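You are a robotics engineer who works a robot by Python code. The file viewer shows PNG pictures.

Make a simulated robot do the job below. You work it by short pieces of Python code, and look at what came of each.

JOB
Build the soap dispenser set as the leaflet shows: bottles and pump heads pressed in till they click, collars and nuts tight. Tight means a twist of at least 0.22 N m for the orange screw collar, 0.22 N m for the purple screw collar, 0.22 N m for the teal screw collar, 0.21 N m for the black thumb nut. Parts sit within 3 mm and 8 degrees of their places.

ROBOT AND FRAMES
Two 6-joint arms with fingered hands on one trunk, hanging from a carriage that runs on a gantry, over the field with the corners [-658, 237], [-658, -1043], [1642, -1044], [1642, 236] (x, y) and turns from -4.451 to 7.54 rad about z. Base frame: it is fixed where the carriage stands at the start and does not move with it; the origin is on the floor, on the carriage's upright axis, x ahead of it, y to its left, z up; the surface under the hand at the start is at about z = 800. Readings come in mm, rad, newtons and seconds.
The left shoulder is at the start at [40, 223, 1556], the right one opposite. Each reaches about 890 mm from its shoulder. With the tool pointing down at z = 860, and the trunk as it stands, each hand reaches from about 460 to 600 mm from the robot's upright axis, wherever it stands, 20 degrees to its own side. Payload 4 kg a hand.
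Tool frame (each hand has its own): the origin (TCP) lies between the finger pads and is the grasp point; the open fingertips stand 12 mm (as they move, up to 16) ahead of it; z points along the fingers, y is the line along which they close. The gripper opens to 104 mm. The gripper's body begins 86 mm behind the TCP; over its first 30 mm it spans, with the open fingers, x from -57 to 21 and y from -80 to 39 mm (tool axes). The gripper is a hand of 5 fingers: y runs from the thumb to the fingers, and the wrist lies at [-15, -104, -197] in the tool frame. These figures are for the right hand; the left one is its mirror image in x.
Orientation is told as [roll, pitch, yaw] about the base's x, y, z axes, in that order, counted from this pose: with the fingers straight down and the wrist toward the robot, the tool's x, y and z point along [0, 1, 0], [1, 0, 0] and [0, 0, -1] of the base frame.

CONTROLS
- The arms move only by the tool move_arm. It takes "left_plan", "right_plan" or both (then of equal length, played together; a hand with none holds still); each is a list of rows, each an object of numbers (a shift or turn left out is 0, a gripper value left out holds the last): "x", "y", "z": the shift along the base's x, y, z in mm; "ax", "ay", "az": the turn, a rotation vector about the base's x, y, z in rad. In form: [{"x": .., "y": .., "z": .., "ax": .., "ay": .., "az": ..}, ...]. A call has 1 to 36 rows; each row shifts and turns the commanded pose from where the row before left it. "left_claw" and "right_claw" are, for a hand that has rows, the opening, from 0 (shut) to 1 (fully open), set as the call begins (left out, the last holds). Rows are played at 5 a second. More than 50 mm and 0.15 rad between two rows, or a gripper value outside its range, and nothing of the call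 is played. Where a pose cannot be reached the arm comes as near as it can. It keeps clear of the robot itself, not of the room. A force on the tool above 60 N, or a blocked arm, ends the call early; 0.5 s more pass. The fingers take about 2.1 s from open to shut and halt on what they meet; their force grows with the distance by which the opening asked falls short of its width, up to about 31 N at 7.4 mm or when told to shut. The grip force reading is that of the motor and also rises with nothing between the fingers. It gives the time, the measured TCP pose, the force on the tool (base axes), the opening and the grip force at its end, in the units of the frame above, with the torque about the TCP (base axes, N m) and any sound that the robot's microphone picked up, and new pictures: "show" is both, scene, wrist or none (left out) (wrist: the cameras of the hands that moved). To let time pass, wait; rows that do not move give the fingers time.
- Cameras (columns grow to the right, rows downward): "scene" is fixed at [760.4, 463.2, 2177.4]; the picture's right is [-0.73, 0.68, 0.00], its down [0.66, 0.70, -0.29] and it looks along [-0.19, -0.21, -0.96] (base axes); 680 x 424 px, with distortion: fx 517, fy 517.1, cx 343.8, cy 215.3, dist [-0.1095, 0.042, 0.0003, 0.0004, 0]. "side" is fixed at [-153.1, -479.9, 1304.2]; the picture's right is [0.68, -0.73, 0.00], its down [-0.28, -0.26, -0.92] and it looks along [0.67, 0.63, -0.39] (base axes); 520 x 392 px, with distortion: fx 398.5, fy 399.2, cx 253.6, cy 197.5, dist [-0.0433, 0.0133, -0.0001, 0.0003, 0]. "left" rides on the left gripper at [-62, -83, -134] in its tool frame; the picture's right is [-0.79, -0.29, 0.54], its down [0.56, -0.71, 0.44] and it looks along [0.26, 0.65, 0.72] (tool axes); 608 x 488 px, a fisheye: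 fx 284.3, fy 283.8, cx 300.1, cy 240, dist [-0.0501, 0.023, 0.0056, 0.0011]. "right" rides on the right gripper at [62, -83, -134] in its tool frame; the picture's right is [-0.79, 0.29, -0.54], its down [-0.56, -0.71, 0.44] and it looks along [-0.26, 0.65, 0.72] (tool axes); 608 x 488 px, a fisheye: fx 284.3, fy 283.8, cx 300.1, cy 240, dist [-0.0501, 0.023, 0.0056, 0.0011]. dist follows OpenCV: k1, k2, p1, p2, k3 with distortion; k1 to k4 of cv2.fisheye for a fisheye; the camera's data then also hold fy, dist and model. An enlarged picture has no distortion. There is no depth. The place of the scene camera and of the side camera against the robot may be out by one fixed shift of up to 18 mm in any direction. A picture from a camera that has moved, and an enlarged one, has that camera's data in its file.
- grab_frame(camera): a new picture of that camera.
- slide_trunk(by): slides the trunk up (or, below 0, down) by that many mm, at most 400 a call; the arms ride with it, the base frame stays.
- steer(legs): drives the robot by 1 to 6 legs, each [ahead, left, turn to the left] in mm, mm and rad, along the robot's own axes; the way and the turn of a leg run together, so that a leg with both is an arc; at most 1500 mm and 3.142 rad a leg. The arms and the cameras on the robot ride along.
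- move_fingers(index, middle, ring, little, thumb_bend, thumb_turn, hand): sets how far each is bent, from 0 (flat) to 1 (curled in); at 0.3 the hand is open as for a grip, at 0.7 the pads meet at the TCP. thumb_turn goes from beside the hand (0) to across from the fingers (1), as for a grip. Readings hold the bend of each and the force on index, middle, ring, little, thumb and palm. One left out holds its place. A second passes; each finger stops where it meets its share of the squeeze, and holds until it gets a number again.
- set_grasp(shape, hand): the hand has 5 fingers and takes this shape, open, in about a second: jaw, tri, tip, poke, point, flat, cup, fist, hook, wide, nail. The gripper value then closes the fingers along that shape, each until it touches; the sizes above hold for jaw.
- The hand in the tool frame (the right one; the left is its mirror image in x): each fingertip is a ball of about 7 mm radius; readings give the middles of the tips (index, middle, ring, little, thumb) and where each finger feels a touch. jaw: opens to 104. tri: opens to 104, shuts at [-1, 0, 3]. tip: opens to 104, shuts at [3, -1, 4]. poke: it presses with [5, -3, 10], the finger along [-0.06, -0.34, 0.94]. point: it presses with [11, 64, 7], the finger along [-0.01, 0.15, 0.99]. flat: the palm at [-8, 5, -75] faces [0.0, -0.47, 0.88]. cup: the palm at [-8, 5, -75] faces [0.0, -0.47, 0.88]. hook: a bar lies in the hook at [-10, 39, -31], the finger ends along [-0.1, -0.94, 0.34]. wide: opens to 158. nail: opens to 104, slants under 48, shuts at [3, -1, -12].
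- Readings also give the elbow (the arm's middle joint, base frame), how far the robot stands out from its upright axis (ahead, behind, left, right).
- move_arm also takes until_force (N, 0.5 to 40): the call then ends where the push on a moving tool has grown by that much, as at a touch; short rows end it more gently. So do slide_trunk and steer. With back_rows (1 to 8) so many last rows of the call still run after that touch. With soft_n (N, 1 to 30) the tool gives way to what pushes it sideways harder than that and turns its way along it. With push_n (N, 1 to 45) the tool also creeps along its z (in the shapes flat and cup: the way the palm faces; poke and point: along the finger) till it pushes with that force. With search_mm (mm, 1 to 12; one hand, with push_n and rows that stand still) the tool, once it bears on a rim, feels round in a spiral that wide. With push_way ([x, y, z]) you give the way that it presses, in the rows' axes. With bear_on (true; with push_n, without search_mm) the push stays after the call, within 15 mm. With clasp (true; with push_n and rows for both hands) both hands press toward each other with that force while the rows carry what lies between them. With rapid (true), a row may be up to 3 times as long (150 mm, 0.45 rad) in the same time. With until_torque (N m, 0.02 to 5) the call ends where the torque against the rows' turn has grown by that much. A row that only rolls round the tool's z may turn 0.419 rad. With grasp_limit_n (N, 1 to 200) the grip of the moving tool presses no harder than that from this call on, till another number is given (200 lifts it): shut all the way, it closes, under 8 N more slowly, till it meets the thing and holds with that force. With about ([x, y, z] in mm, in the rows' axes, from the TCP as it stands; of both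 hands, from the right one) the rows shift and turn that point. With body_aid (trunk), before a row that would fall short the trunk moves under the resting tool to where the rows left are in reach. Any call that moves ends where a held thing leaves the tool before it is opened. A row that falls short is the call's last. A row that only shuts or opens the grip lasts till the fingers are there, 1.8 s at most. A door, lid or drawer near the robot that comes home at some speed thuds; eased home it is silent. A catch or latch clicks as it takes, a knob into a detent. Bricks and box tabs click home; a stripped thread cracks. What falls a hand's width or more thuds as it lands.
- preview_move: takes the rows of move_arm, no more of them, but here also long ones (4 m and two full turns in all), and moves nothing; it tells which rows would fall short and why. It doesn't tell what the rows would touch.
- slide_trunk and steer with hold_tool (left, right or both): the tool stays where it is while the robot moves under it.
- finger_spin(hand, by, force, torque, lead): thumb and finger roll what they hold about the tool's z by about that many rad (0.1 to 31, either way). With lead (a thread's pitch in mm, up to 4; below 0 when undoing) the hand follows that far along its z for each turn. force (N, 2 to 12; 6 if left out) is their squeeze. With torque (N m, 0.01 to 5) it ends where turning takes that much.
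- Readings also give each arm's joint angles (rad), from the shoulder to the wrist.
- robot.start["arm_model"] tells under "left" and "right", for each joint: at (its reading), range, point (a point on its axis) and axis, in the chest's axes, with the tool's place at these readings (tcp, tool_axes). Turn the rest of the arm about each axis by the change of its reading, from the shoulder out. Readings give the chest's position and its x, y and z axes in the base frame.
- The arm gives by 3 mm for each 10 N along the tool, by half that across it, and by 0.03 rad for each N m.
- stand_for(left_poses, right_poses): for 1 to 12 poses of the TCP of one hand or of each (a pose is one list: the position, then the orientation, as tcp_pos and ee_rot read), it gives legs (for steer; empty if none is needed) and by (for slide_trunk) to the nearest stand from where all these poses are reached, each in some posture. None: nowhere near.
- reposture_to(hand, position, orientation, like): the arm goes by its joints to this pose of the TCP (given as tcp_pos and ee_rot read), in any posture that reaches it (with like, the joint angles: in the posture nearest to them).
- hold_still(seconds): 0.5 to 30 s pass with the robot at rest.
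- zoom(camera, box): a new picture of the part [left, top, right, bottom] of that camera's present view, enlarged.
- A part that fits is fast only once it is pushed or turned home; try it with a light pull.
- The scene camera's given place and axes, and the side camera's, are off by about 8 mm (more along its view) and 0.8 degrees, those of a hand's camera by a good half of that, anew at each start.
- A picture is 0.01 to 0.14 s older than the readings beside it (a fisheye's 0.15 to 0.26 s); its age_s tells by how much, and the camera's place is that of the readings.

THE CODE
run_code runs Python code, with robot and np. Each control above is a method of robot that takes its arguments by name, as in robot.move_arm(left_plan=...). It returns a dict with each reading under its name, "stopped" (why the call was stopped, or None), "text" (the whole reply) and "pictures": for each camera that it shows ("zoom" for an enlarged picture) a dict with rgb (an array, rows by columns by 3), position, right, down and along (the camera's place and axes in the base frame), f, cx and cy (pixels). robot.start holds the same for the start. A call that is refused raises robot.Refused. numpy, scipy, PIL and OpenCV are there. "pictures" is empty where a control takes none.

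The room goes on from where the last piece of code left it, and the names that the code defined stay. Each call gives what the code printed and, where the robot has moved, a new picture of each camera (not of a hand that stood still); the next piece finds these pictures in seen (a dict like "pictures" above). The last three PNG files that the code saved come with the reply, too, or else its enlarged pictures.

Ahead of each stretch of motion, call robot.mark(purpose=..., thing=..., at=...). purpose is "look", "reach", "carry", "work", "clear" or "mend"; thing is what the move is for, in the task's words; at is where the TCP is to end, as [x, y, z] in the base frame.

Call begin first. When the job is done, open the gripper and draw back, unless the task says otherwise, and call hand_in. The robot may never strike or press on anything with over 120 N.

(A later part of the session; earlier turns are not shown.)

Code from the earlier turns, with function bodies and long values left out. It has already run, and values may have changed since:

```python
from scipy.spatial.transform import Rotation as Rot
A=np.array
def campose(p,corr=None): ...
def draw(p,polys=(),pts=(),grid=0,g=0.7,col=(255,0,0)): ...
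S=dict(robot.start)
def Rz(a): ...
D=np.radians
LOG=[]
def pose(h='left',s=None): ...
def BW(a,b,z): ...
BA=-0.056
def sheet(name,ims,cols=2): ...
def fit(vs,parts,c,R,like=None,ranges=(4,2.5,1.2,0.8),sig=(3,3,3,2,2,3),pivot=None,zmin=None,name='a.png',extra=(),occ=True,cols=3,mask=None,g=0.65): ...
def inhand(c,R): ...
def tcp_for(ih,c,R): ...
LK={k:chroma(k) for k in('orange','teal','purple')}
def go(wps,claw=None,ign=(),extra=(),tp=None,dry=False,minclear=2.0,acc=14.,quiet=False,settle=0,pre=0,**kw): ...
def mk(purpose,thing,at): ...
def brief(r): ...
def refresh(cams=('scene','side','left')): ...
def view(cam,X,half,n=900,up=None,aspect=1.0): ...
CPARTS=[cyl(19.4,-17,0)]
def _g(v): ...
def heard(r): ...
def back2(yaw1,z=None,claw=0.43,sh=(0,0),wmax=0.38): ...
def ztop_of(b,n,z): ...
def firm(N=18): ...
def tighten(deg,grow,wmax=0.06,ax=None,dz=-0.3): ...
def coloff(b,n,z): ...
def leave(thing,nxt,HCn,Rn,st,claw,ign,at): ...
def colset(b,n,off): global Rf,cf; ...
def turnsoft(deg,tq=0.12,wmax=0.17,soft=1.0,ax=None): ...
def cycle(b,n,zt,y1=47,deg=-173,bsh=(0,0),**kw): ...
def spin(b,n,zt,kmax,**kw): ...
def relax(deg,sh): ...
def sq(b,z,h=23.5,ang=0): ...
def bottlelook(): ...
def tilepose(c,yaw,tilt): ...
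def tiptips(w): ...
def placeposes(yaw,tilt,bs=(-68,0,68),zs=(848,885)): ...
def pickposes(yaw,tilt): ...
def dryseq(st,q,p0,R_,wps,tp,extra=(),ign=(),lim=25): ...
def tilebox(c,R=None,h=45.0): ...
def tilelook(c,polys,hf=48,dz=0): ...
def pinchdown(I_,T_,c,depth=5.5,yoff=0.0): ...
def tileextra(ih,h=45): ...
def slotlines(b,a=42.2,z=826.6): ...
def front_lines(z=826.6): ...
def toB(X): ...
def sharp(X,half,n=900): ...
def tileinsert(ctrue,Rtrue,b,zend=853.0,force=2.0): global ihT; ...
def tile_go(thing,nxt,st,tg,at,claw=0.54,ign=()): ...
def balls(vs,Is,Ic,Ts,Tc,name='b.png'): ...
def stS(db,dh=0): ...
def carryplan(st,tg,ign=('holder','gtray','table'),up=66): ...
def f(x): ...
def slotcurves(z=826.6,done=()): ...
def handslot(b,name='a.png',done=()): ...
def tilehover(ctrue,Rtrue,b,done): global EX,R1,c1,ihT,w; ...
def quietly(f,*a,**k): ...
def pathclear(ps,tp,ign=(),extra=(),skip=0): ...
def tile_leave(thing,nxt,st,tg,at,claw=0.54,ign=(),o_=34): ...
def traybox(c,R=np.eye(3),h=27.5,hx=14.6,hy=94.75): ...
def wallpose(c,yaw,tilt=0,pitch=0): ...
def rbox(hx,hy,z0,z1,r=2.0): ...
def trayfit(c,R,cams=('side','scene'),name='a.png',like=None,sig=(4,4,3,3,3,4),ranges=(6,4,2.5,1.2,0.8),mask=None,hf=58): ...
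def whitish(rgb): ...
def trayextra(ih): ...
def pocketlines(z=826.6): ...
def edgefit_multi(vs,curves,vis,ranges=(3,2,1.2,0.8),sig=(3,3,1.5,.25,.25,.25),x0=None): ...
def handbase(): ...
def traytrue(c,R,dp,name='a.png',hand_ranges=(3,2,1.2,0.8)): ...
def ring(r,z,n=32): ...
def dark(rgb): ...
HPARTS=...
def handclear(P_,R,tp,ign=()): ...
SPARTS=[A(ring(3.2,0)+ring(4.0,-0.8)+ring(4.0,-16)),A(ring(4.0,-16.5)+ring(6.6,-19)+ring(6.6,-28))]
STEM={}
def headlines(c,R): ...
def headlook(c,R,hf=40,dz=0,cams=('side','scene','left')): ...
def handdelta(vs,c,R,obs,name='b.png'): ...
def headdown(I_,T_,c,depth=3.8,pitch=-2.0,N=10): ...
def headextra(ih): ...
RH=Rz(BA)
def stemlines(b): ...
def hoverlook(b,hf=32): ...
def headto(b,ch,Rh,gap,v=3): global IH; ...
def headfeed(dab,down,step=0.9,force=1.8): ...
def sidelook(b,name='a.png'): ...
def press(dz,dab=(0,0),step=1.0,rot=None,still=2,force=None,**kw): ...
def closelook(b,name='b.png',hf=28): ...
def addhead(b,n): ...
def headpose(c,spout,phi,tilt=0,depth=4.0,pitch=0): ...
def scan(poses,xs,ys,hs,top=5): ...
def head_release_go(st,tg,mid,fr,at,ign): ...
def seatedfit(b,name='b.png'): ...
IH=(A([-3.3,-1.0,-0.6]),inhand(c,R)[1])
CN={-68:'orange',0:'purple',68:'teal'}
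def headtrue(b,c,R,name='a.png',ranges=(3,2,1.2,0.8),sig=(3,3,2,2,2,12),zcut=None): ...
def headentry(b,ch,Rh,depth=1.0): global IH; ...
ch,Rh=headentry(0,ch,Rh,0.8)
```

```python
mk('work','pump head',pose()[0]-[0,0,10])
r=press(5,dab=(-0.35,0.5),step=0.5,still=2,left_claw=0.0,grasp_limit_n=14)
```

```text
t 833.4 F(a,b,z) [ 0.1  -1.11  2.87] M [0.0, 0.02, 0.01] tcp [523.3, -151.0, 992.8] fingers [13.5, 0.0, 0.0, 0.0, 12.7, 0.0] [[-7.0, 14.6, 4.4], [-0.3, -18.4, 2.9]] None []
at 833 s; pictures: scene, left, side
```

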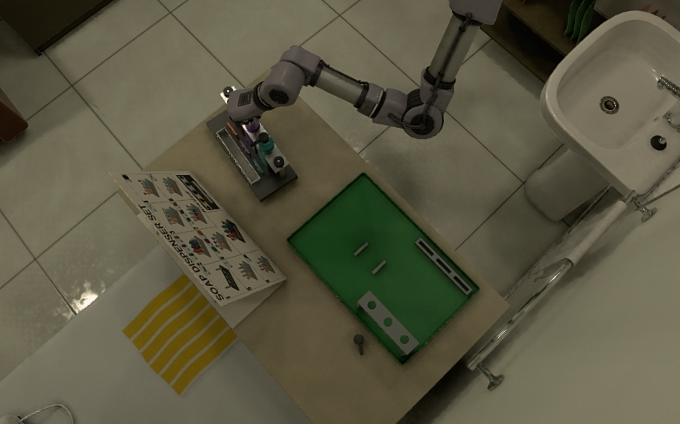

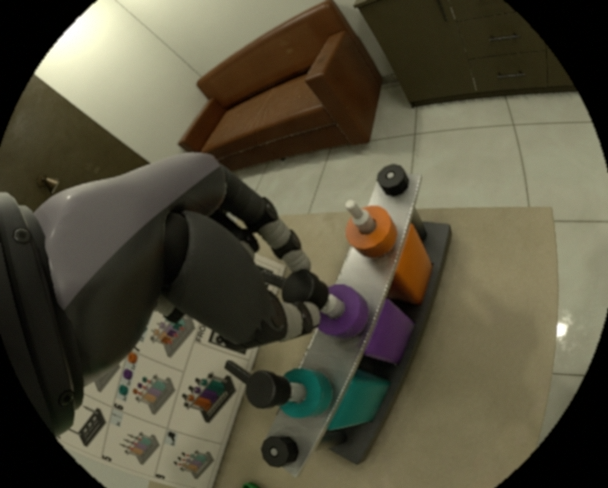

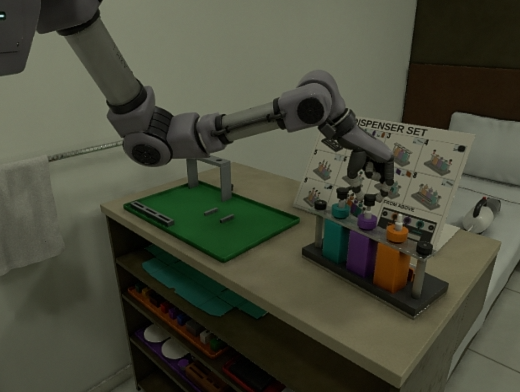

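```python
r=press(6,dab=(-0.7,0.05),step=0.75,still=2)
_=closelook(0,name='c.png')
```

```text
t 835.5 F(a,b,z) [-1.27  0.04  9.02] M [-0.01, 0.04, 0.02] tcp [522.6, -152.4, 989.0] fingers [14.4, 0.1, 0.1, 0.0, 15.5, 0.0] [[-7.0, 14.6, 4.4], [1.8, -17.9, 3.5]] None []
at 836 s; pictures: scene, left, side, c.png
```

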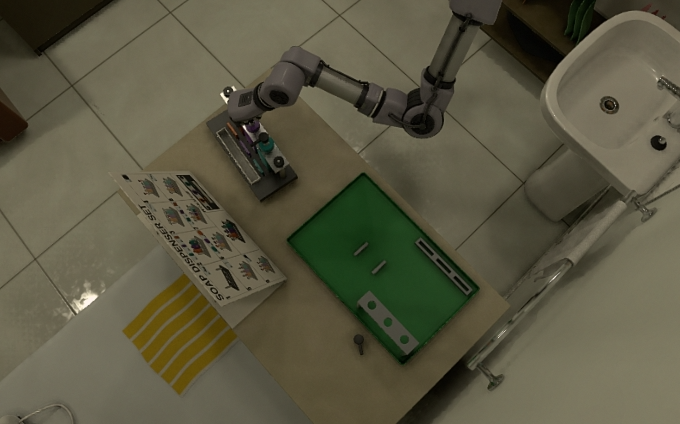

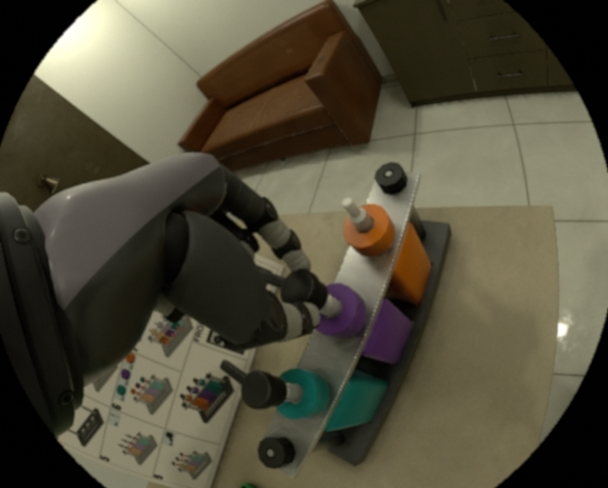

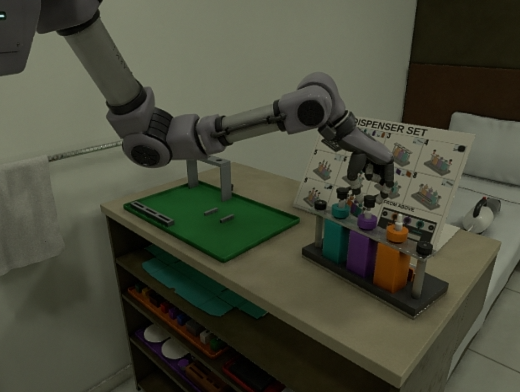

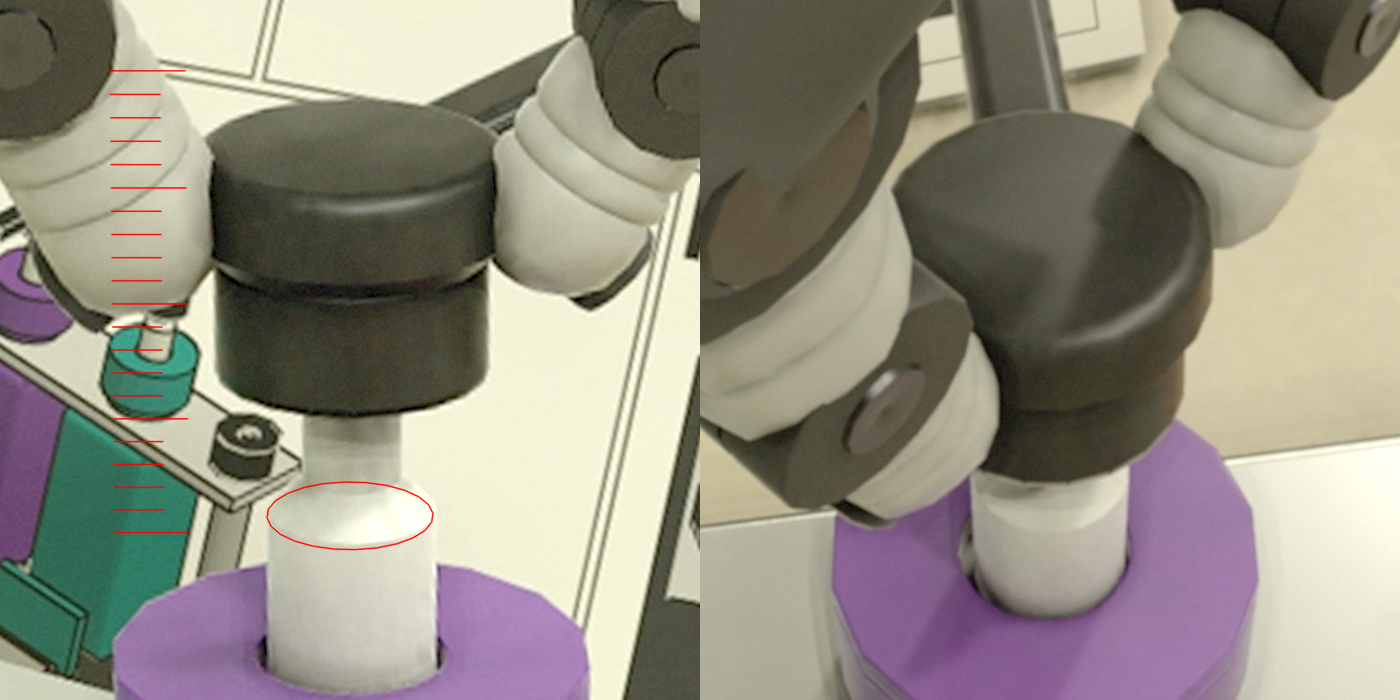

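```python
r=press(5.5,dab=(-0.8,0.25),step=0.8,still=2)
_=closelook(0,name='c.png')
```

```text
t 837.4 F(a,b,z) [-1.08 -1.92  9.88] M [0.0, 0.02, 0.02] tcp [521.9, -151.4, 986.1] fingers [15.3, 0.0, 0.1, 0.0, 14.4, 0.0] [[-7.0, 14.6, 4.4], [-0.5, -18.1, 2.5]] None ['heard: snap']
at 837 s; pictures: scene, left, side, c.png
```

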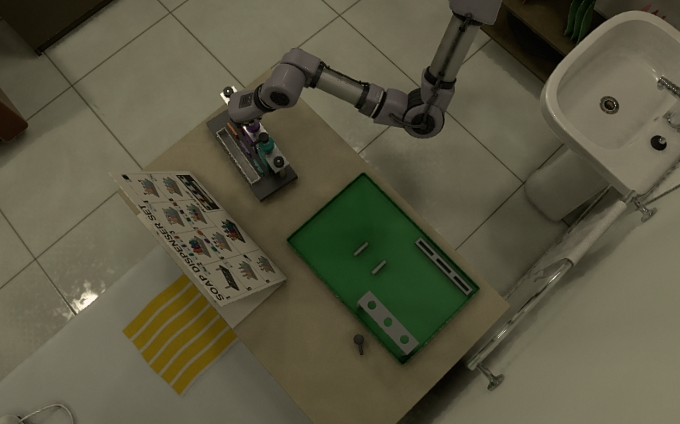

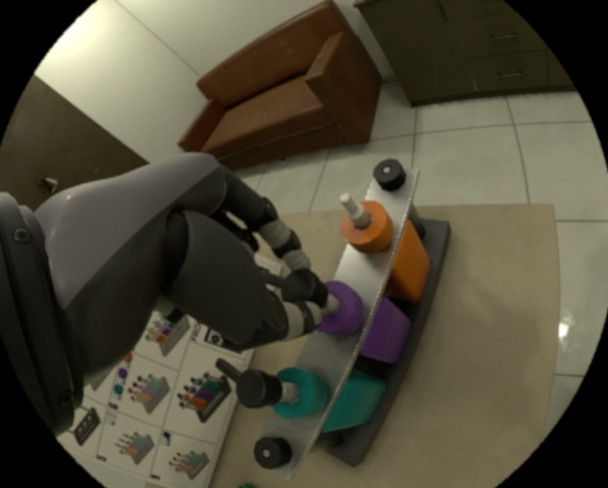

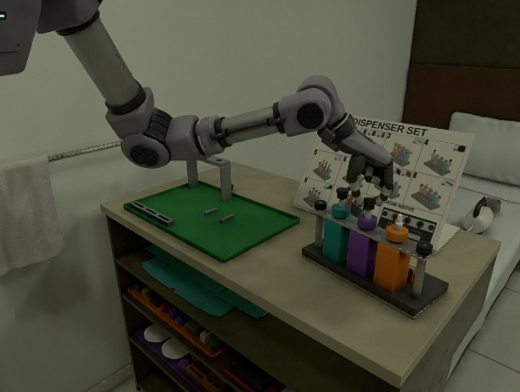

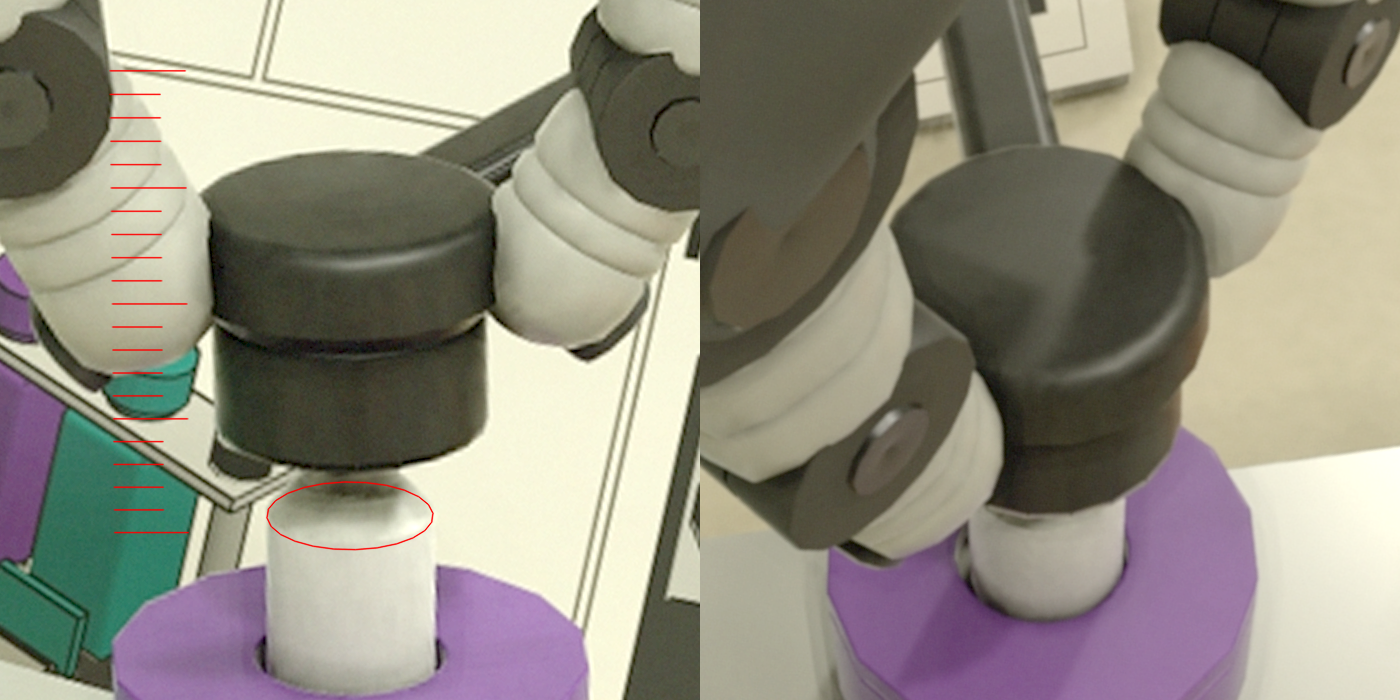

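```python
r=press(-3.0,dab=(0.35,-1.55),step=0.75,still=3)
```

```text
t 838.9 F(a,b,z) [0.2  0.58 6.72] M [0.0, 0.01, 0.01] tcp [521.4, -151.9, 986.3] fingers [13.7, 0.1, 0.0, 0.0, 14.1, 0.0] [[-7.0, 14.6, 4.4], [-0.1, -18.4, 2.6]] None []
at 839 s; pictures: scene, side
```

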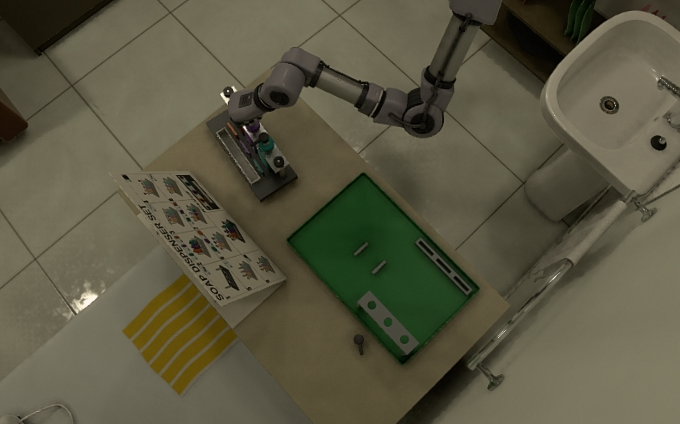

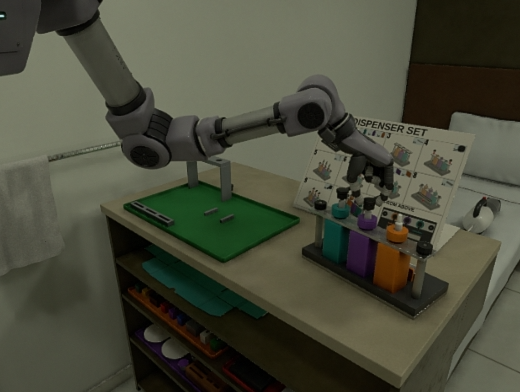

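```python
r=press(-3.8,dab=(1.25,-0.4),step=0.75,still=3); F=Rz(-BA)@A(r['left_mean force'])
if np.hypot(F[0],F[1])<1.3 and not heard(r):
    dz=(F[2]+2.5)/1.55; r=press(-dz,dab=(0.24*dz+F[0]*0.4,-0.17*dz+F[1]*0.4),step=0.7,still=3)
_=closelook(0,name='c.png')
```

```text
t 840.6 F(a,b,z) [-0.07  0.23 -0.92] M [0.0, -0.03, 0.01] tcp [523.2, -152.4, 986.4] fingers [12.0, 0.0, 0.0, 0.0, 12.1, 0.0] [[-7.0, 14.6, 4.4], [-0.1, -18.4, 2.6]] None ['heard: pop']
at 841 s; pictures: scene, side, c.png
```

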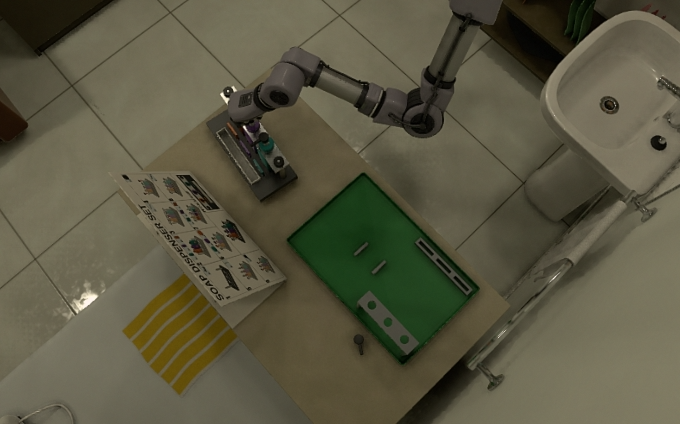

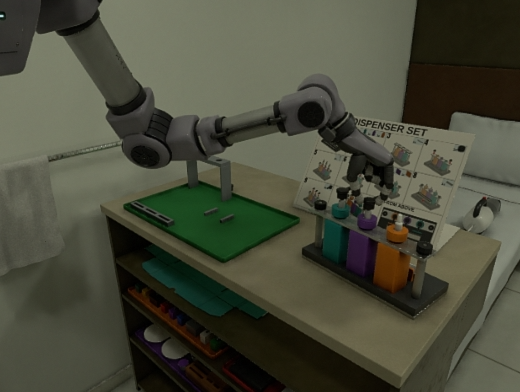

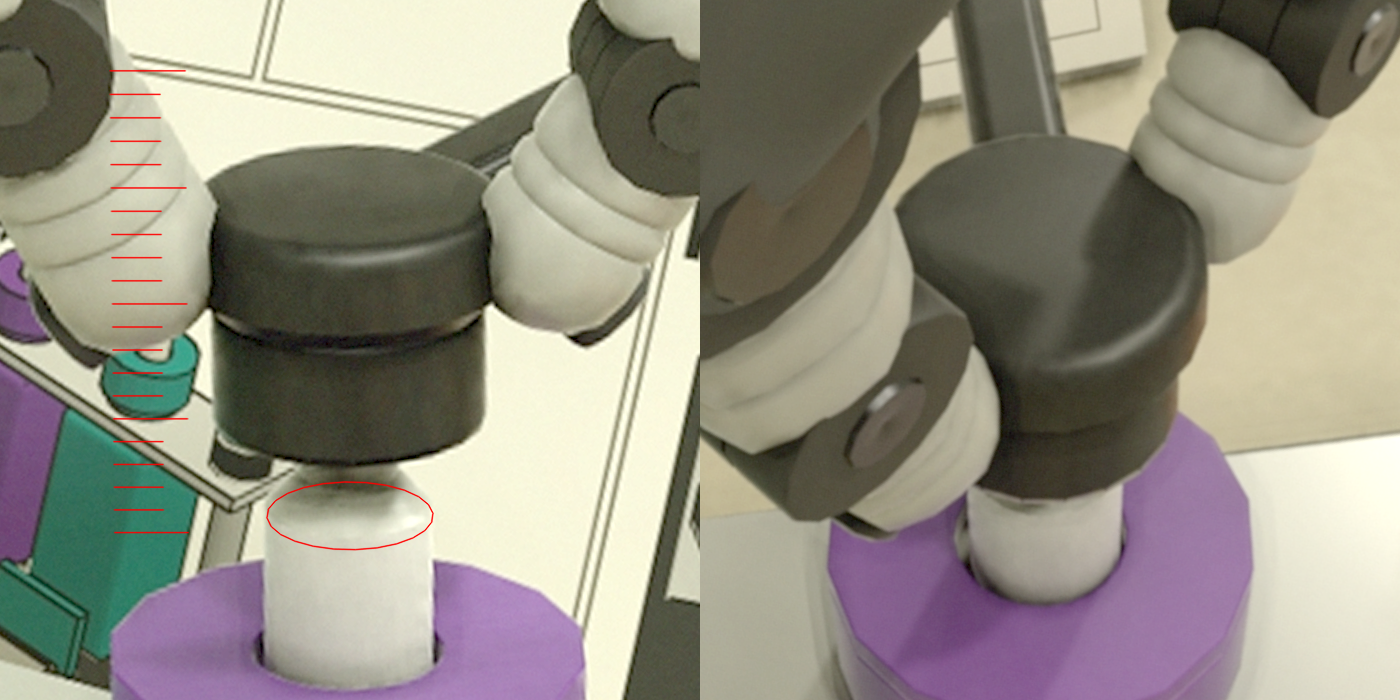

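```python
def barrel(b,name='a.png',guess=(0,0,0)):
    c=STEM[b]+A(guess,float); vs=[view(cam,c-[0,0,27],26,600) for cam in ('side','scene')]
    cb,_=quietly(fit,vs,[A(ring(6.7,-18.5)+ring(6.7,-30))],c,np.eye(3),like=None,sig=(2,2,.02,.02,.02,.02),occ=False,name=name,ranges=(1.5,1.0,0.6),cols=2,mask=lambda v,Xm,Xw:(Xm[:,2]<-18.6)&(Xm[:,2]>-29.9))
    print('   barrel off',Rz(-BA)@(cb-STEM[b])); return cb
cb=barrel(0)
v=view('side',BW(-15,0,835),40,700); sheet('b.png',[draw(v,[sq(0,826.6,24.4)]+[[BW(-23.5,23.5,826),BW(-23.5,23.5,870)],[BW(-23.5,-23.5,826),BW(-23.5,-23.5,870)]],g=0.5)])
```

```text
barrel off [0.03 0.2  0.  ]
at 841 s; pictures: a.png, b.png
```

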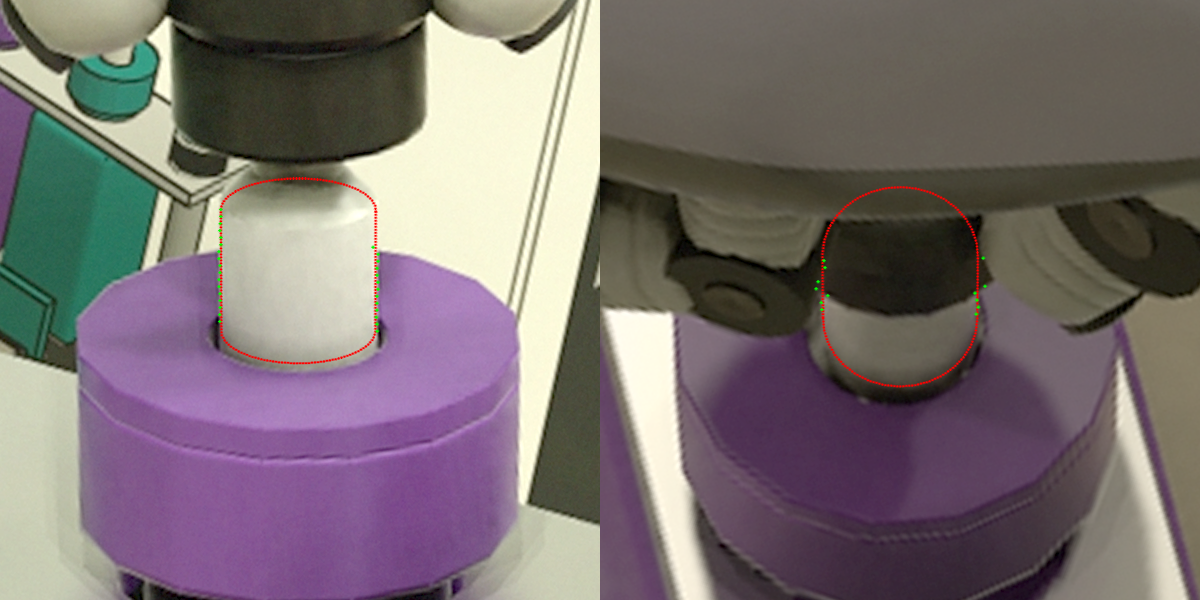

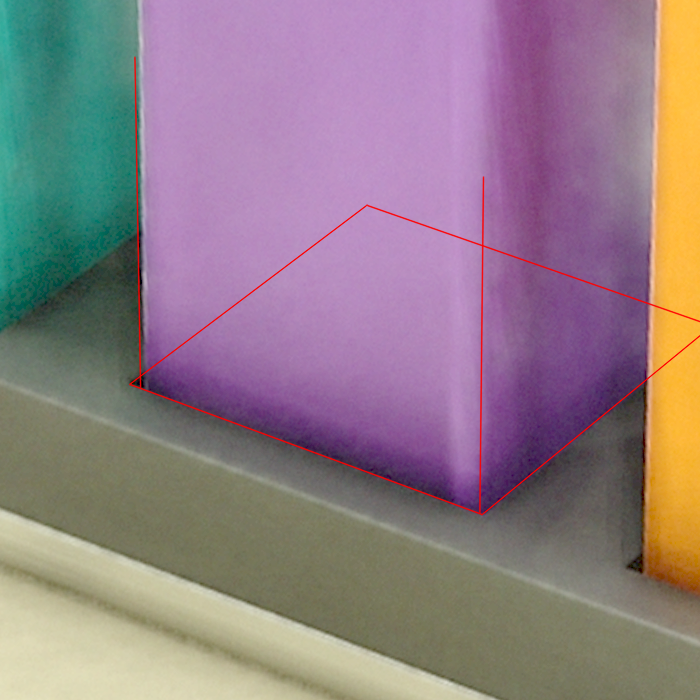

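```python
mk('mend','purple bottle',pose()[0]+[0,0,-4])
r=press(3.5,(-0.8,0.6),step=0.5,left_claw=0,grasp_limit_n=14)
```

```text
t 842.5 F(a,b,z) [-0.44 -0.31  3.56] M [0.0, 0.03, -0.01] tcp [521.7, -152.7, 985.8] fingers [12.9, 0.0, 0.0, 0.0, 13.3, 0.0] [[-7.0, 14.6, 4.4], [1.0, -17.8, 3.1]] None ['heard: snap']
at 843 s; pictures: scene, side
```

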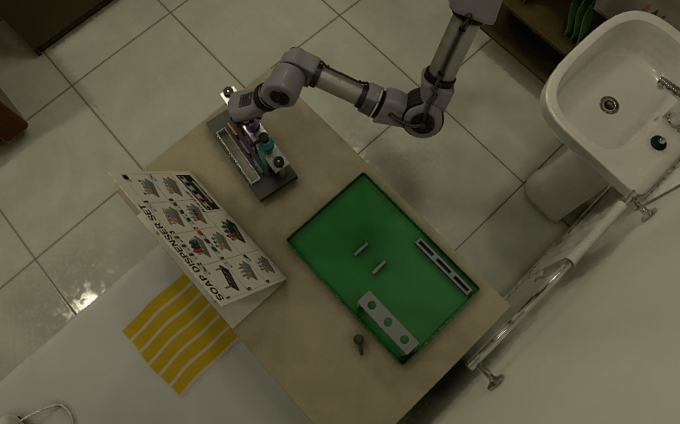

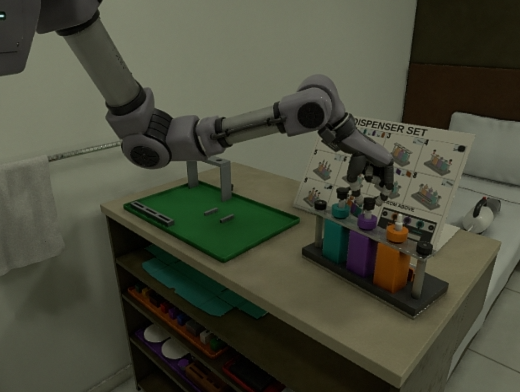

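```python
for L in LOG[-34:]:
    Fm=L.get('left_mean force') or L['left_force']
    print('%.1f'%L['time_s'],np.round(Rz(-BA)@A(Fm,float),2),L['left_moment'],np.round(toB(A(L['left_tcp_pos'])),1),np.round(np.degrees(L['left_ee_rot']),1),L['left_finger forces'][0],L['left_finger forces'][4],A(L['left_fingertips'])[[0,4]].tolist(),L.get('heard'))
```

```text
768.6 [ 0.06  0.07 -0.62] [0.01, -0.04, -0.01] [ 85.6   0.6 853. ] [  0.9  -8.1 163.1] 6.0 13.9 [[-5.5, 7.8, 4.2], [0.3, -4.7, 1.6]] None
771.0 [ 1.07 -0.46  1.  ] [-0.02, -0.05, -0.03] [ 86.1   2.2 838.6] [ -0.1  -8.7 163.1] 5.8 15.6 [[-6.3, 8.8, 3.6], [0.3, -4.7, 1.6]] None
774.8 [ 0.57  0.28 -0.7 ] [0.0, -0.03, -0.02] [  89.6  -32.5 1016.5] [   3.8    0.2 -178.2] 0.0 0.0 [[-6.1, 12.1, 3.9], [0.4, -12.1, 2.2]] None
775.7 [0.07 0.21 0.1 ] [0.03, 0.01, 0.0] [  89.5  -32.4 1016.3] [   3.8   -0.1 -178.2] 0.0 0.0 [[-11.1, 54.9, 3.7], [0.4, -58.9, 2.2]] None
777.9 [-0.08  0.59 -0.5 ] [0.02, -0.01, 0.04] [ -76.5  175.9 1016.2] [   3.8   -0.2 -147.4] 0.0 0.0 [[-11.1, 55.9, 4.4], [-0.1, -59.2, 1.9]] None
781.5 [-0.04  0.   -0.04] [0.02, -0.01, 0.01] [-114.6  131.7  833.3] [   4.3    0.2 -146.8] 0.0 0.1 [[-7.1, 22.2, 3.1], [0.1, -25.0, 2.3]] None
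783.0 [-0.53 -0.57 -0.4 ] [0.01, -0.02, 0.0] [-115.7  133.5  818.9] [   4.1   -1.8 -146.8] 0.1 0.0 [[-7.1, 22.2, 3.1], [0.1, -25.0, 2.3]] None
784.5 [-0.04 -0.15  0.06] [-0.02, -0.02, -0.02] [-115.4  133.4  819.3] [   4.1   -1.7 -146.8] 9.3 9.3 [[-7.3, 15.4, 5.1], [2.4, -17.8, 3.6]] None
790.1 [-0.1  -0.4  -0.22] [0.03, -0.03, 0.03] [   2.3   65.6 1002.8] [  4.6  -2.7 -45.5] 9.3 9.4 [[-7.1, 15.7, 4.5], [0.9, -17.4, 3.1]] None
793.8 [0.11 0.15 0.24] [0.0, -0.04, -0.01] [   4.    73.  1001.7] [  4.9  -3.4 -52.9] 9.3 9.3 [[-7.1, 15.7, 4.5], [0.4, -18.1, 2.9]] None
796.1 [-0.15 -0.42  0.1 ] [-0.01, 0.02, 0.0] [  5.   70.9 996. ] [  4.8  -3.4 -52.9] 9.4 9.6 [[-7.1, 15.7, 4.5], [0.4, -18.1, 2.9]] pop
797.5 [-0.44 -0.46 -0.1 ] [0.01, 0.0, 0.01] [  4.4  71.2 994.1] [  4.8  -3.4 -52.9] 9.4 9.7 [[-7.1, 15.7, 4.5], [0.4, -18.1, 2.9]] None
799.3 [-1.83  1.57  6.52] [-0.01, 0.03, 0.0] [  5.1  71.4 992.6] [  4.8  -3.4 -52.9] 9.5 12.1 [[-7.3, 14.8, 3.7], [-0.3, -18.8, 3.4]] snap
800.8 [-1.37  0.35  7.78] [-0.01, 0.05, 0.02] [  5.   71.1 988. ] [  4.9  -3.7 -52.9] 14.5 15.6 [[-7.3, 14.8, 3.7], [1.3, -18.4, 1.4]] None
802.1 [-1.55  1.27 10.36] [0.05, 0.02, -0.04] [  6.   70.5 987. ] [  4.9  -3.8 -53.2] 14.6 16.4 [[-7.3, 14.8, 3.7], [-1.2, -17.8, 2.7]] snap
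803.6 [0.65 0.12 4.06] [-0.02, 0.08, -0.01] [  4.8  70.9 986.6] [  5.1  -3.7 -52.8] 13.7 13.6 [[-7.3, 14.8, 3.7], [0.2, -17.5, 2.7]] None
804.9 [-0.24  0.09  0.68] [0.01, 0.0, 0.02] [  5.   70.9 987.1] [  4.9  -3.6 -52.9] 12.9 13.0 [[-7.3, 14.8, 3.7], [0.2, -17.5, 2.7]] None
806.2 [ 0.28 -0.34 -2.55] [-0.04, 0.01, -0.04] [  4.4  70.3 988.7] [  4.9  -3.6 -52.9] 12.5 12.2 [[-7.3, 14.8, 3.7], [0.2, -17.5, 2.7]] None
807.5 [ 0.48  0.37 -0.22] [0.02, -0.02, 0.02] [  4.5  70.5 988.6] [  4.9  -3.6 -53. ] 5.4 5.6 [[-5.9, 15.8, 3.9], [0.1, -18.9, 2.2]] None
813.9 [-0.81  0.8   0.  ] [0.03, -0.03, -0.01] [-142.9  242.4  892.4] [   0.1   -2.1 -167.8] 0.0 0.0 [[-8.4, 23.0, 3.9], [-0.4, -25.5, 2.7]] None
816.0 [0.84 0.51 0.1 ] [0.01, 0.01, -0.06] [-132.4  529.3  892. ] [  -0.1   -2.2 -159.6] 0.0 0.0 [[-8.4, 23.0, 3.9], [-0.4, -25.5, 2.7]] None
817.6 [ 0.03 -0.09 -0.07] [0.01, 0.0, -0.04] [-133.7  532.9  839.8] [  -0.1   -2.2 -159.6] 0.1 0.0 [[-8.4, 23.0, 3.9], [-0.4, -25.5, 2.7]] None
818.8 [-0.15  0.38 -0.5 ] [-0.03, 0.01, 0.03] [-135.5  533.5  822.6] [  -0.1   -2.2 -159.6] 0.0 0.1 [[-8.4, 23.0, 3.9], [-0.4, -25.5, 2.7]] None
820.5 [-0.03 -0.08  0.05] [0.06, 0.0, 0.03] [-135.5  533.7  822.7] [  -0.1   -2.2 -159.6] 9.2 9.3 [[-7.2, 15.4, 3.4], [0.3, -17.9, 2.6]] None
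825.6 [-0.95 -1.23 -0.6 ] [0.02, -0.01, -0.01] [  45.2  311.9 1025.7] [  1.1  -2.3 -38.2] 9.5 9.4 [[-6.4, 16.7, 4.1], [0.4, -18.7, 3.4]] None
827.5 [ 0.85  0.41 -0.5 ] [0.02, 0.04, -0.01] [  -1.1   -0.7 1025.6] [  0.7  -2.3 -46.4] 9.9 9.9 [[-7.0, 14.6, 4.4], [1.0, -18.8, 1.9]] None
829.2 [-0.32 -0.13 -0.37] [0.02, 0.02, -0.03] [  0.9   2.3 997.8] [  0.6  -3.3 -48.9] 10.0 10.1 [[-7.0, 14.6, 4.4], [-0.3, -18.4, 2.9]] None
830.9 [-0.02 -0.02 -0.11] [0.0, -0.02, -0.02] [  1.8   1.3 997.2] [  0.9  -2.2 -49.7] 10.0 10.0 [[-7.0, 14.6, 4.4], [-0.3, -18.4, 2.9]] None
833.4 [ 0.1  -1.11  2.87] [0.0, 0.02, 0.01] [  2.1   3.  992.8] [  1.   -2.5 -50. ] 13.5 12.7 [[-7.0, 14.6, 4.4], [-0.3, -18.4, 2.9]] None
835.5 [-1.27  0.04  9.02] [-0.01, 0.04, 0.02] [  1.6   1.5 989. ] [  0.9  -2.6 -50.1] 14.4 15.5 [[-7.0, 14.6, 4.4], [1.8, -17.9, 3.5]] None
837.4 [-1.08 -1.92  9.88] [0.0, 0.02, 0.02] [  0.7   2.4 986.1] [  0.7  -2.8 -50.2] 15.3 14.4 [[-7.0, 14.6, 4.4], [-0.5, -18.1, 2.5]] snap
838.9 [0.2  0.58 6.72] [0.0, 0.01, 0.01] [  0.3   1.9 986.3] [  1.   -2.6 -50. ] 13.7 14.1 [[-7.0, 14.6, 4.4], [-0.1, -18.4, 2.6]] None
840.6 [-0.07  0.23 -0.92] [0.0, -0.03, 0.01] [  2.2   1.6 986.4] [  0.9  -2.4 -50.1] 12.0 12.1 [[-7.0, 14.6, 4.4], [-0.1, -18.4, 2.6]] pop
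842.5 [-0.44 -0.31  3.56] [0.0, 0.03, -0.01] [  0.7   1.1 985.8] [  0.9  -2.5 -50. ] 12.9 13.3 [[-7.0, 14.6, 4.4], [1.0, -17.8, 3.1]] snap
at 843 s; pictures: none, as the robot has not moved
```

```python
mk('work','purple pump head',pose()[0]+[0,0,1.5])
r=press(-1.8,(0.15,-0.45),step=0.45,still=3)
```

```text
t 844.0 F(a,b,z) [-0.42  0.1   0.79] M [-0.01, -0.01, -0.01] tcp [521.7, -152.7, 986.3] fingers [12.2, 0.0, 0.0, 0.0, 12.6, 0.0] [[-7.0, 14.6, 4.4], [1.0, -17.8, 3.1]] None []
at 844 s; pictures: scene, side
```

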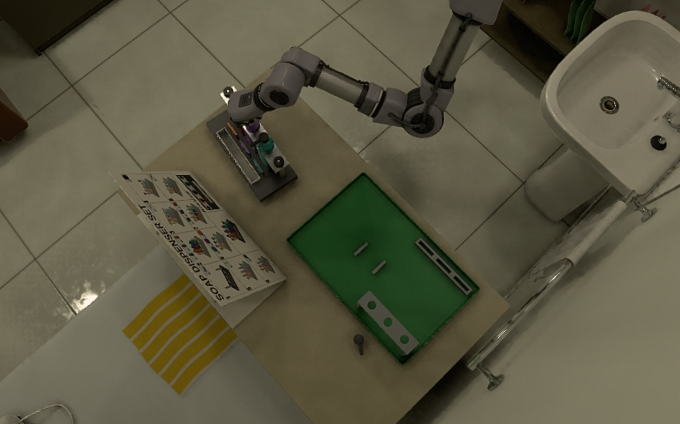

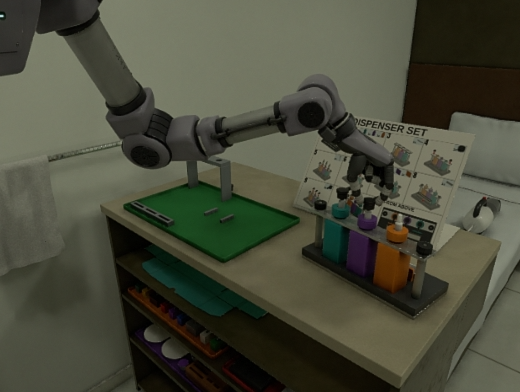

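```python
r=press(-1.8,(-0.05,-0.2),step=0.45,still=3)
```

```text
t 845.5 F(a,b,z) [ 0.16 -0.13 -0.6 ] M [-0.02, -0.02, -0.01] tcp [521.9, -151.7, 986.7] fingers [12.7, 0.0, 0.1, 0.0, 12.7, 0.0] [[-7.2, 15.6, 4.0], [-0.2, -16.9, 3.5]] None ['heard: pop']
at 846 s; pictures: scene, side
```

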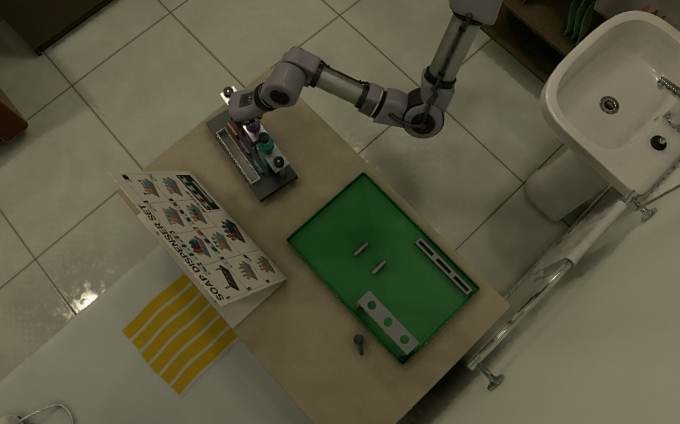

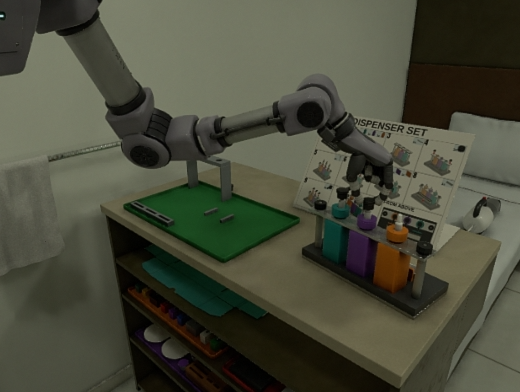

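```python
refresh(); cb=barrel(0); seatedfit(0)
idx=[i for i,L in enumerate(LOG) if L.get('heard') or any('heard' in l for l in L['text'].splitlines())]
def ln(L):
    Fm=L.get('left_mean force') or L['left_force']
    return '%.1f %s M%s %s yaw %.0f gf %.0f %s %s'%(L['time_s'],np.round(Rz(-BA)@A(Fm,float),1),L['left_moment'],np.round(toB(A(L['left_tcp_pos'])),1),np.degrees(L['left_ee_rot'][2]),L['left_finger_force'],L['left_shape'],[l for l in L['text'].splitlines() if 'heard' in l])
last=-5
for i in idx:
    for j in range(max(last+1,i-1),min(i+3,len(LOG))):
        if j>last+1: print('..')
        print(j,ln(LOG[j])); last=j
```

```text
barrel off [-0.73  0.31 -0.  ]
0 head top [ -1.19   0.08 987.45] rpy [-0.15  0.08 -1.54]
..
6 17.5 [-0.1 -0.  -0.6] M[0.0, 0.0, 0.01] [ -7.1 -71.1 931.1] yaw -4 gf 31 tri []
7 19.3 [-3.2  0.8  6.4] M[0.02, -0.02, 0.08] [ -7.  -70.8 907.5] yaw -4 gf 31 tri ['heard: snap']
8 20.4 [ 0.8 -2.5  0.4] M[0.01, -0.08, 0.02] [ -7.2 -70.5 907.8] yaw -4 gf 31 tri []
9 21.3 [ 1.3 -1.  -4.5] M[0.01, -0.14, -0.04] [ -8.1 -72.1 906.8] yaw -4 gf 31 tri []
..
17 38.2 [ 0.1 -0.  -0.5] M[-0.01, 0.01, 0.01] [-13.7  -5.4 932.5] yaw -4 gf 31 tri []
18 40.4 [-2.5  1.4  5.2] M[0.02, 0.01, 0.05] [-11.9  -6.4 907.7] yaw -3 gf 31 tri ['heard: snap']
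19 41.5 [ 2.  -0.5 -7. ] M[-0.02, -0.1, 0.02] [-13.4  -7.  907.7] yaw -3 gf 31 tri []
20 44.0 [ 0.1  0.1 -0.2] M[0.01, 0.01, 0.0] [-13.2  -7.1 907.4] yaw -3 gf 0 tri []
..
25 55.8 [ 0.4 -0.5 -0.5] M[0.01, 0.01, 0.0] [-21.7  65.6 932.3] yaw -4 gf 31 tri []
26 57.6 [-4.  -0.4  8.2] M[0.03, -0.05, -0.02] [-16.9  64.9 906.5] yaw -3 gf 31 tri ['heard: snap']
27 58.8 [ 3.4 -1.4 -4.8] M[0.0, -0.16, -0.04] [-17.7  64.2 907. ] yaw -3 gf 31 tri []
28 60.9 [ 0.6 -0.4 -0.1] M[-0.01, 0.0, 0.0] [-17.7  65.2 906.9] yaw -3 gf 0 tri []
..
118 345.9 [-0.4  0.1  0.3] M[-0.01, -0.03, -0.01] [ -2.6   1.3 998.4] yaw -24 gf 8 tip []
119 348.9 [-0.7  0.3  1.8] M[-0.02, 0.02, -0.01] [ -2.5   2.4 959. ] yaw -24 gf 8 tip ['heard: pop']
120 353.1 [ 0.7 -0.1  0.2] M[0.03, -0.01, -0.03] [ 186.3  131.7 1002.3] yaw -24 gf 0 tip []
121 355.5 [0.3 0.6 0.2] M[0.01, -0.02, 0.03] [  -2.1  676.9 1001.6] yaw 16 gf 0 tip []
..
126 367.1 [-0.2  0.9  0. ] M[-0.01, -0.01, 0.02] [ -5.4  70.2 996.5] yaw -25 gf 8 tip []
127 369.9 [0.2 0.6 0.8] M[0.02, 0.0, 0.01] [ -5.2  68.4 958.7] yaw -25 gf 8 tip ['heard: pop']
128 371.2 [-0.2 -0.2  0.2] M[-0.03, -0.01, -0.01] [ -4.9  69.4 961.7] yaw -25 gf 8 tip []
129 373.2 [-0.5  1.2  2.4] M[0.0, -0.03, -0.01] [ -4.6  69.5 958.7] yaw -25 gf 8 tip ['heard: snap']
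130 374.4 [-0.2 -0.4  0.6] M[-0.04, 0.01, 0.03] [ -5.6  71.1 958.7] yaw -25 gf 8 tip []
131 375.8 [ 0.3 -0.1  0. ] M[0.0, 0.0, 0.02] [ -5.3  71.2 961.1] yaw -25 gf 8 tip []
..
136 386.3 [-0.8 -0.2  2.8] M[0.01, -0.01, 0.01] [ -2.1   1.9 959.4] yaw -25 gf 8 tip []
137 387.4 [-1.7 -0.7  3.1] M[0.01, 0.0, -0.01] [ -2.6  -0.8 958.6] yaw -25 gf 8 tip ['heard: snap']
138 391.1 [-0.6  0.7  0.4] M[-0.03, -0.02, 0.01] [ -43.   150.4 1006.3] yaw -16 gf 0 tip []
139 392.0 [ 0.  -0.3  0.6] M[0.01, 0.0, 0.0] [ -43.   150.8 1006.3] yaw -16 gf 0 tri []
..
145 416.7 [ 0.3 -0.3 -0.2] M[0.01, 0.0, -0.01] [ -3.7 -67.6 963.3] yaw 34 gf 8 tri []
146 418.6 [-0.5 -0.6  0.4] M[0.02, 0.02, 0.05] [ -1.5 -67.4 952.8] yaw 34 gf 8 tri ['heard: pop']
147 421.2 [-0.7  0.4  0.4] M[-0.05, 0.07, 0.04] [ -5.4 -68.  951.2] yaw -126 gf 8 tri []
148 424.7 [0.  0.6 0.1] M[-0.02, 0.01, 0.0] [ -2.1 -65.3 953.9] yaw 47 gf 0 tri []
..
168 475.2 [-0.6 -0.2 -0. ] M[-0.06, -0.02, 0.11] [ -2.8 -68.2 947.5] yaw -76 gf 10 tri []
169 476.9 [-0.6  0.3  1.2] M[-0.03, 0.03, -0.05] [ -3.  -67.5 947.6] yaw -73 gf 10 tri ['heard: snap']
170 481.5 [-0.7  0.3  1. ] M[-0.02, 0.01, 0.0] [  48.9  154.6 1001.2] yaw -4 gf 0 tri []
171 483.8 [ 0.3  0.1 -0.5] M[-0.02, -0.04, -0.01] [-112.7  596.8 1002.1] yaw 35 gf 0 tri []
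..
177 497.7 [-0.4  0.6  0.6] M[-0.04, -0.02, -0.06] [ -2.5  -1.3 952.4] yaw 45 gf 8 tri []
178 501.6 [-0.8  0.4  0.4] M[-0.01, 0.05, 0.02] [ -4.3  -1.6 952.9] yaw -110 gf 8 tri ['heard: pop']
179 505.1 [0.2 0.2 0.4] M[-0.01, -0.03, -0.02] [ -1.8   0.3 952.6] yaw 47 gf 0 tri []
180 506.0 [-0.3 -0.3 -0.2] M[0.0, 0.0, -0.02] [ -1.5  -0.7 952.7] yaw 47 gf 8 tri []
..
184 518.6 [-0.2  0.1 -0.1] M[-0.03, 0.02, 0.06] [ -5.7   1.3 952. ] yaw -126 gf 8 tri []
185 521.9 [ 0.1  0.3 -0.6] M[0.02, -0.03, 0.02] [ -3.    1.8 950.3] yaw 47 gf 0 tri ['heard: snap']
186 523.2 [-0.3 -1.1 -0.2] M[-0.04, -0.02, -0.04] [ -2.9  -0.5 950. ] yaw 47 gf 8 tri ['heard: pop']
187 527.0 [0.  0.6 0.1] M[0.01, 0.01, 0.04] [ -5.5  -1.7 950.9] yaw -126 gf 8 tri []
188 530.5 [-0.8  0.8  0.4] M[-0.04, -0.04, 0.02] [ -3.1   0.6 947.7] yaw 47 gf 0 tri ['heard: snap']
189 531.8 [ 0.2  0.6 -0.6] M[0.02, 0.03, 0.02] [ -2.1  -0.8 949.5] yaw 47 gf 6 tri ['heard: pop']
190 535.6 [0.9 1.7 0.2] M[-0.04, 0.03, 0.04] [ -6.1  -0.2 947.3] yaw -126 gf 8 tri []
191 539.0 [-0.4 -0.3  0.9] M[0.04, 0.02, 0.02] [ -2.2  -0.8 948.7] yaw 47 gf 0 tri []
..
203 563.7 [0.9 0.4 1.7] M[0.03, -0.02, -0.04] [ -6.   -2.1 942.7] yaw -56 gf 10 tri []
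204 565.3 [1.4 1.  4.6] M[0.0, -0.03, 0.05] [ -5.3  -0.7 942.5] yaw -60 gf 10 tri ['heard: snap']
205 570.0 [ 0.6 -0.5  0.4] M[0.0, 0.01, -0.02] [ 42.9 147.  999.8] yaw -12 gf 0 tri []
206 572.4 [ 0.2 -0.6 -0.8] M[0.03, -0.02, 0.01] [ -96.3  630.1 1000.7] yaw 30 gf 0 tri []
..
211 584.5 [-0.1 -0.  -0.2] M[-0.02, -0.02, -0.03] [ -0.1  69.6 964.2] yaw 45 gf 8 tri []
212 587.2 [-0.8  0.3  0.7] M[-0.01, 0.06, -0.01] [  1.3  69.4 953. ] yaw 45 gf 8 tri ['heard: pop']
213 591.1 [ 0.4 -0.5 -0.8] M[0.03, -0.02, 0.04] [ -0.2  68.2 953. ] yaw -127 gf 8 tri []
214 594.8 [ 0.4 -0.3 -0.1] M[0.02, -0.05, -0.01] [  1.6  70.  951.5] yaw 60 gf 0 tri []
..
225 626.4 [0.6 0.7 0.2] M[0.04, 0.02, 0.05] [ -2.2  68.3 948.8] yaw -125 gf 8 tri []
226 630.1 [ 0.3  0.2 -0.6] M[-0.01, 0.01, -0.01] [  0.5  69.8 947. ] yaw 60 gf 0 tri ['heard: snap']
227 631.4 [-1.3  0.1 -0.4] M[-0.03, 0.01, -0.01] [  0.4  69.7 946.9] yaw 60 gf 8 tri ['heard: pop']
228 635.5 [0.1 1.6 0. ] M[0.04, 0.01, 0.07] [ -1.9  69.3 945.7] yaw -125 gf 8 tri []
229 638.6 [ 0.6 -0.6  0. ] M[0.03, -0.04, 0.01] [  2.6  68.8 946.8] yaw -35 gf 0 tri []
230 639.6 [ 0.  -0.3  0.1] M[-0.05, 0.02, -0.02] [  0.4  68.7 942.2] yaw -35 gf 18 tri ['heard: snap']
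231 642.2 [ 0.2  0.1 -0.3] M[0.02, -0.01, 0.25] [ -0.3  67.1 943.8] yaw -55 gf 18 tri ['heard: pop']
232 642.7 [-0.9 -0.1  0.2] M[0.05, 0.03, 0.26] [ -0.2  67.1 943.7] yaw -55 gf 18 tri []
233 644.8 [-2.6  0.4  3.1] M[-0.02, -0.02, 0.39] [ -1.1  67.7 943.3] yaw -58 gf 18 tri ['heard: snap']
234 645.3 [-2.6 -0.1  3.2] M[0.0, 0.03, 0.36] [ -1.1  67.7 943.3] yaw -58 gf 18 tri []
235 647.3 [-0.4  0.   0.6] M[0.02, 0.0, -0.02] [ -1.   67.7 943.4] yaw -58 gf 0 tri ['heard: pop']
236 648.8 [ 0.8 -0.1  0.4] M[0.01, 0.03, 0.0] [  0.1  68.  943.4] yaw -59 gf 8 tri []
237 650.2 [-2.7  0.9  4.6] M[0.01, 0.04, -0.05] [  0.1  67.7 941. ] yaw -58 gf 8 tri ['heard: snap']
238 651.1 [-1.7  0.5  3.4] M[0.02, 0.03, -0.02] [ -0.1  67.7 941.1] yaw -58 gf 8 tri []
239 652.0 [-1.1  0.2  4.4] M[0.01, -0.04, -0.02] [ -0.2  68.9 941.9] yaw -57 gf 8 tri []
..
289 793.8 [0.1 0.1 0.2] M[0.0, -0.04, -0.01] [   4.    73.  1001.7] yaw -53 gf 10 tip []
290 796.1 [-0.1 -0.4  0.1] M[-0.01, 0.02, 0.0] [  5.   70.9 996. ] yaw -53 gf 10 tip ['heard: pop']
291 797.5 [-0.4 -0.5 -0.1] M[0.01, 0.0, 0.01] [  4.4  71.2 994.1] yaw -53 gf 10 tip []
292 799.3 [-1.8  1.6  6.5] M[-0.01, 0.03, 0.0] [  5.1  71.4 992.6] yaw -53 gf 11 tip ['heard: snap']
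293 800.8 [-1.4  0.4  7.8] M[-0.01, 0.05, 0.02] [  5.   71.1 988. ] yaw -53 gf 14 tip []
294 802.1 [-1.5  1.3 10.4] M[0.05, 0.02, -0.04] [  6.   70.5 987. ] yaw -53 gf 14 tip ['heard: snap']
295 803.6 [0.7 0.1 4.1] M[-0.02, 0.08, -0.01] [  4.8  70.9 986.6] yaw -53 gf 14 tip []
296 804.9 [-0.2  0.1  0.7] M[0.01, 0.0, 0.02] [  5.   70.9 987.1] yaw -53 gf 14 tip []
..
309 835.5 [-1.3  0.   9. ] M[-0.01, 0.04, 0.02] [  1.6   1.5 989. ] yaw -50 gf 14 tip []
310 837.4 [-1.1 -1.9  9.9] M[0.0, 0.02, 0.02] [  0.7   2.4 986.1] yaw -50 gf 14 tip ['heard: snap']
311 838.9 [0.2 0.6 6.7] M[0.0, 0.01, 0.01] [  0.3   1.9 986.3] yaw -50 gf 14 tip []
312 840.6 [-0.1  0.2 -0.9] M[0.0, -0.03, 0.01] [  2.2   1.6 986.4] yaw -50 gf 14 tip ['heard: pop']
313 842.5 [-0.4 -0.3  3.6] M[0.0, 0.03, -0.01] [  0.7   1.1 985.8] yaw -50 gf 14 tip ['heard: snap']
314 844.0 [-0.4  0.1  0.8] M[-0.01, -0.01, -0.01] [  0.7   1.1 986.3] yaw -50 gf 14 tip []
315 845.5 [ 0.2 -0.1 -0.6] M[-0.02, -0.02, -0.01] [  0.8   2.2 986.7] yaw -50 gf 14 tip ['heard: pop']
at 846 s; pictures: a.png, b.png
```

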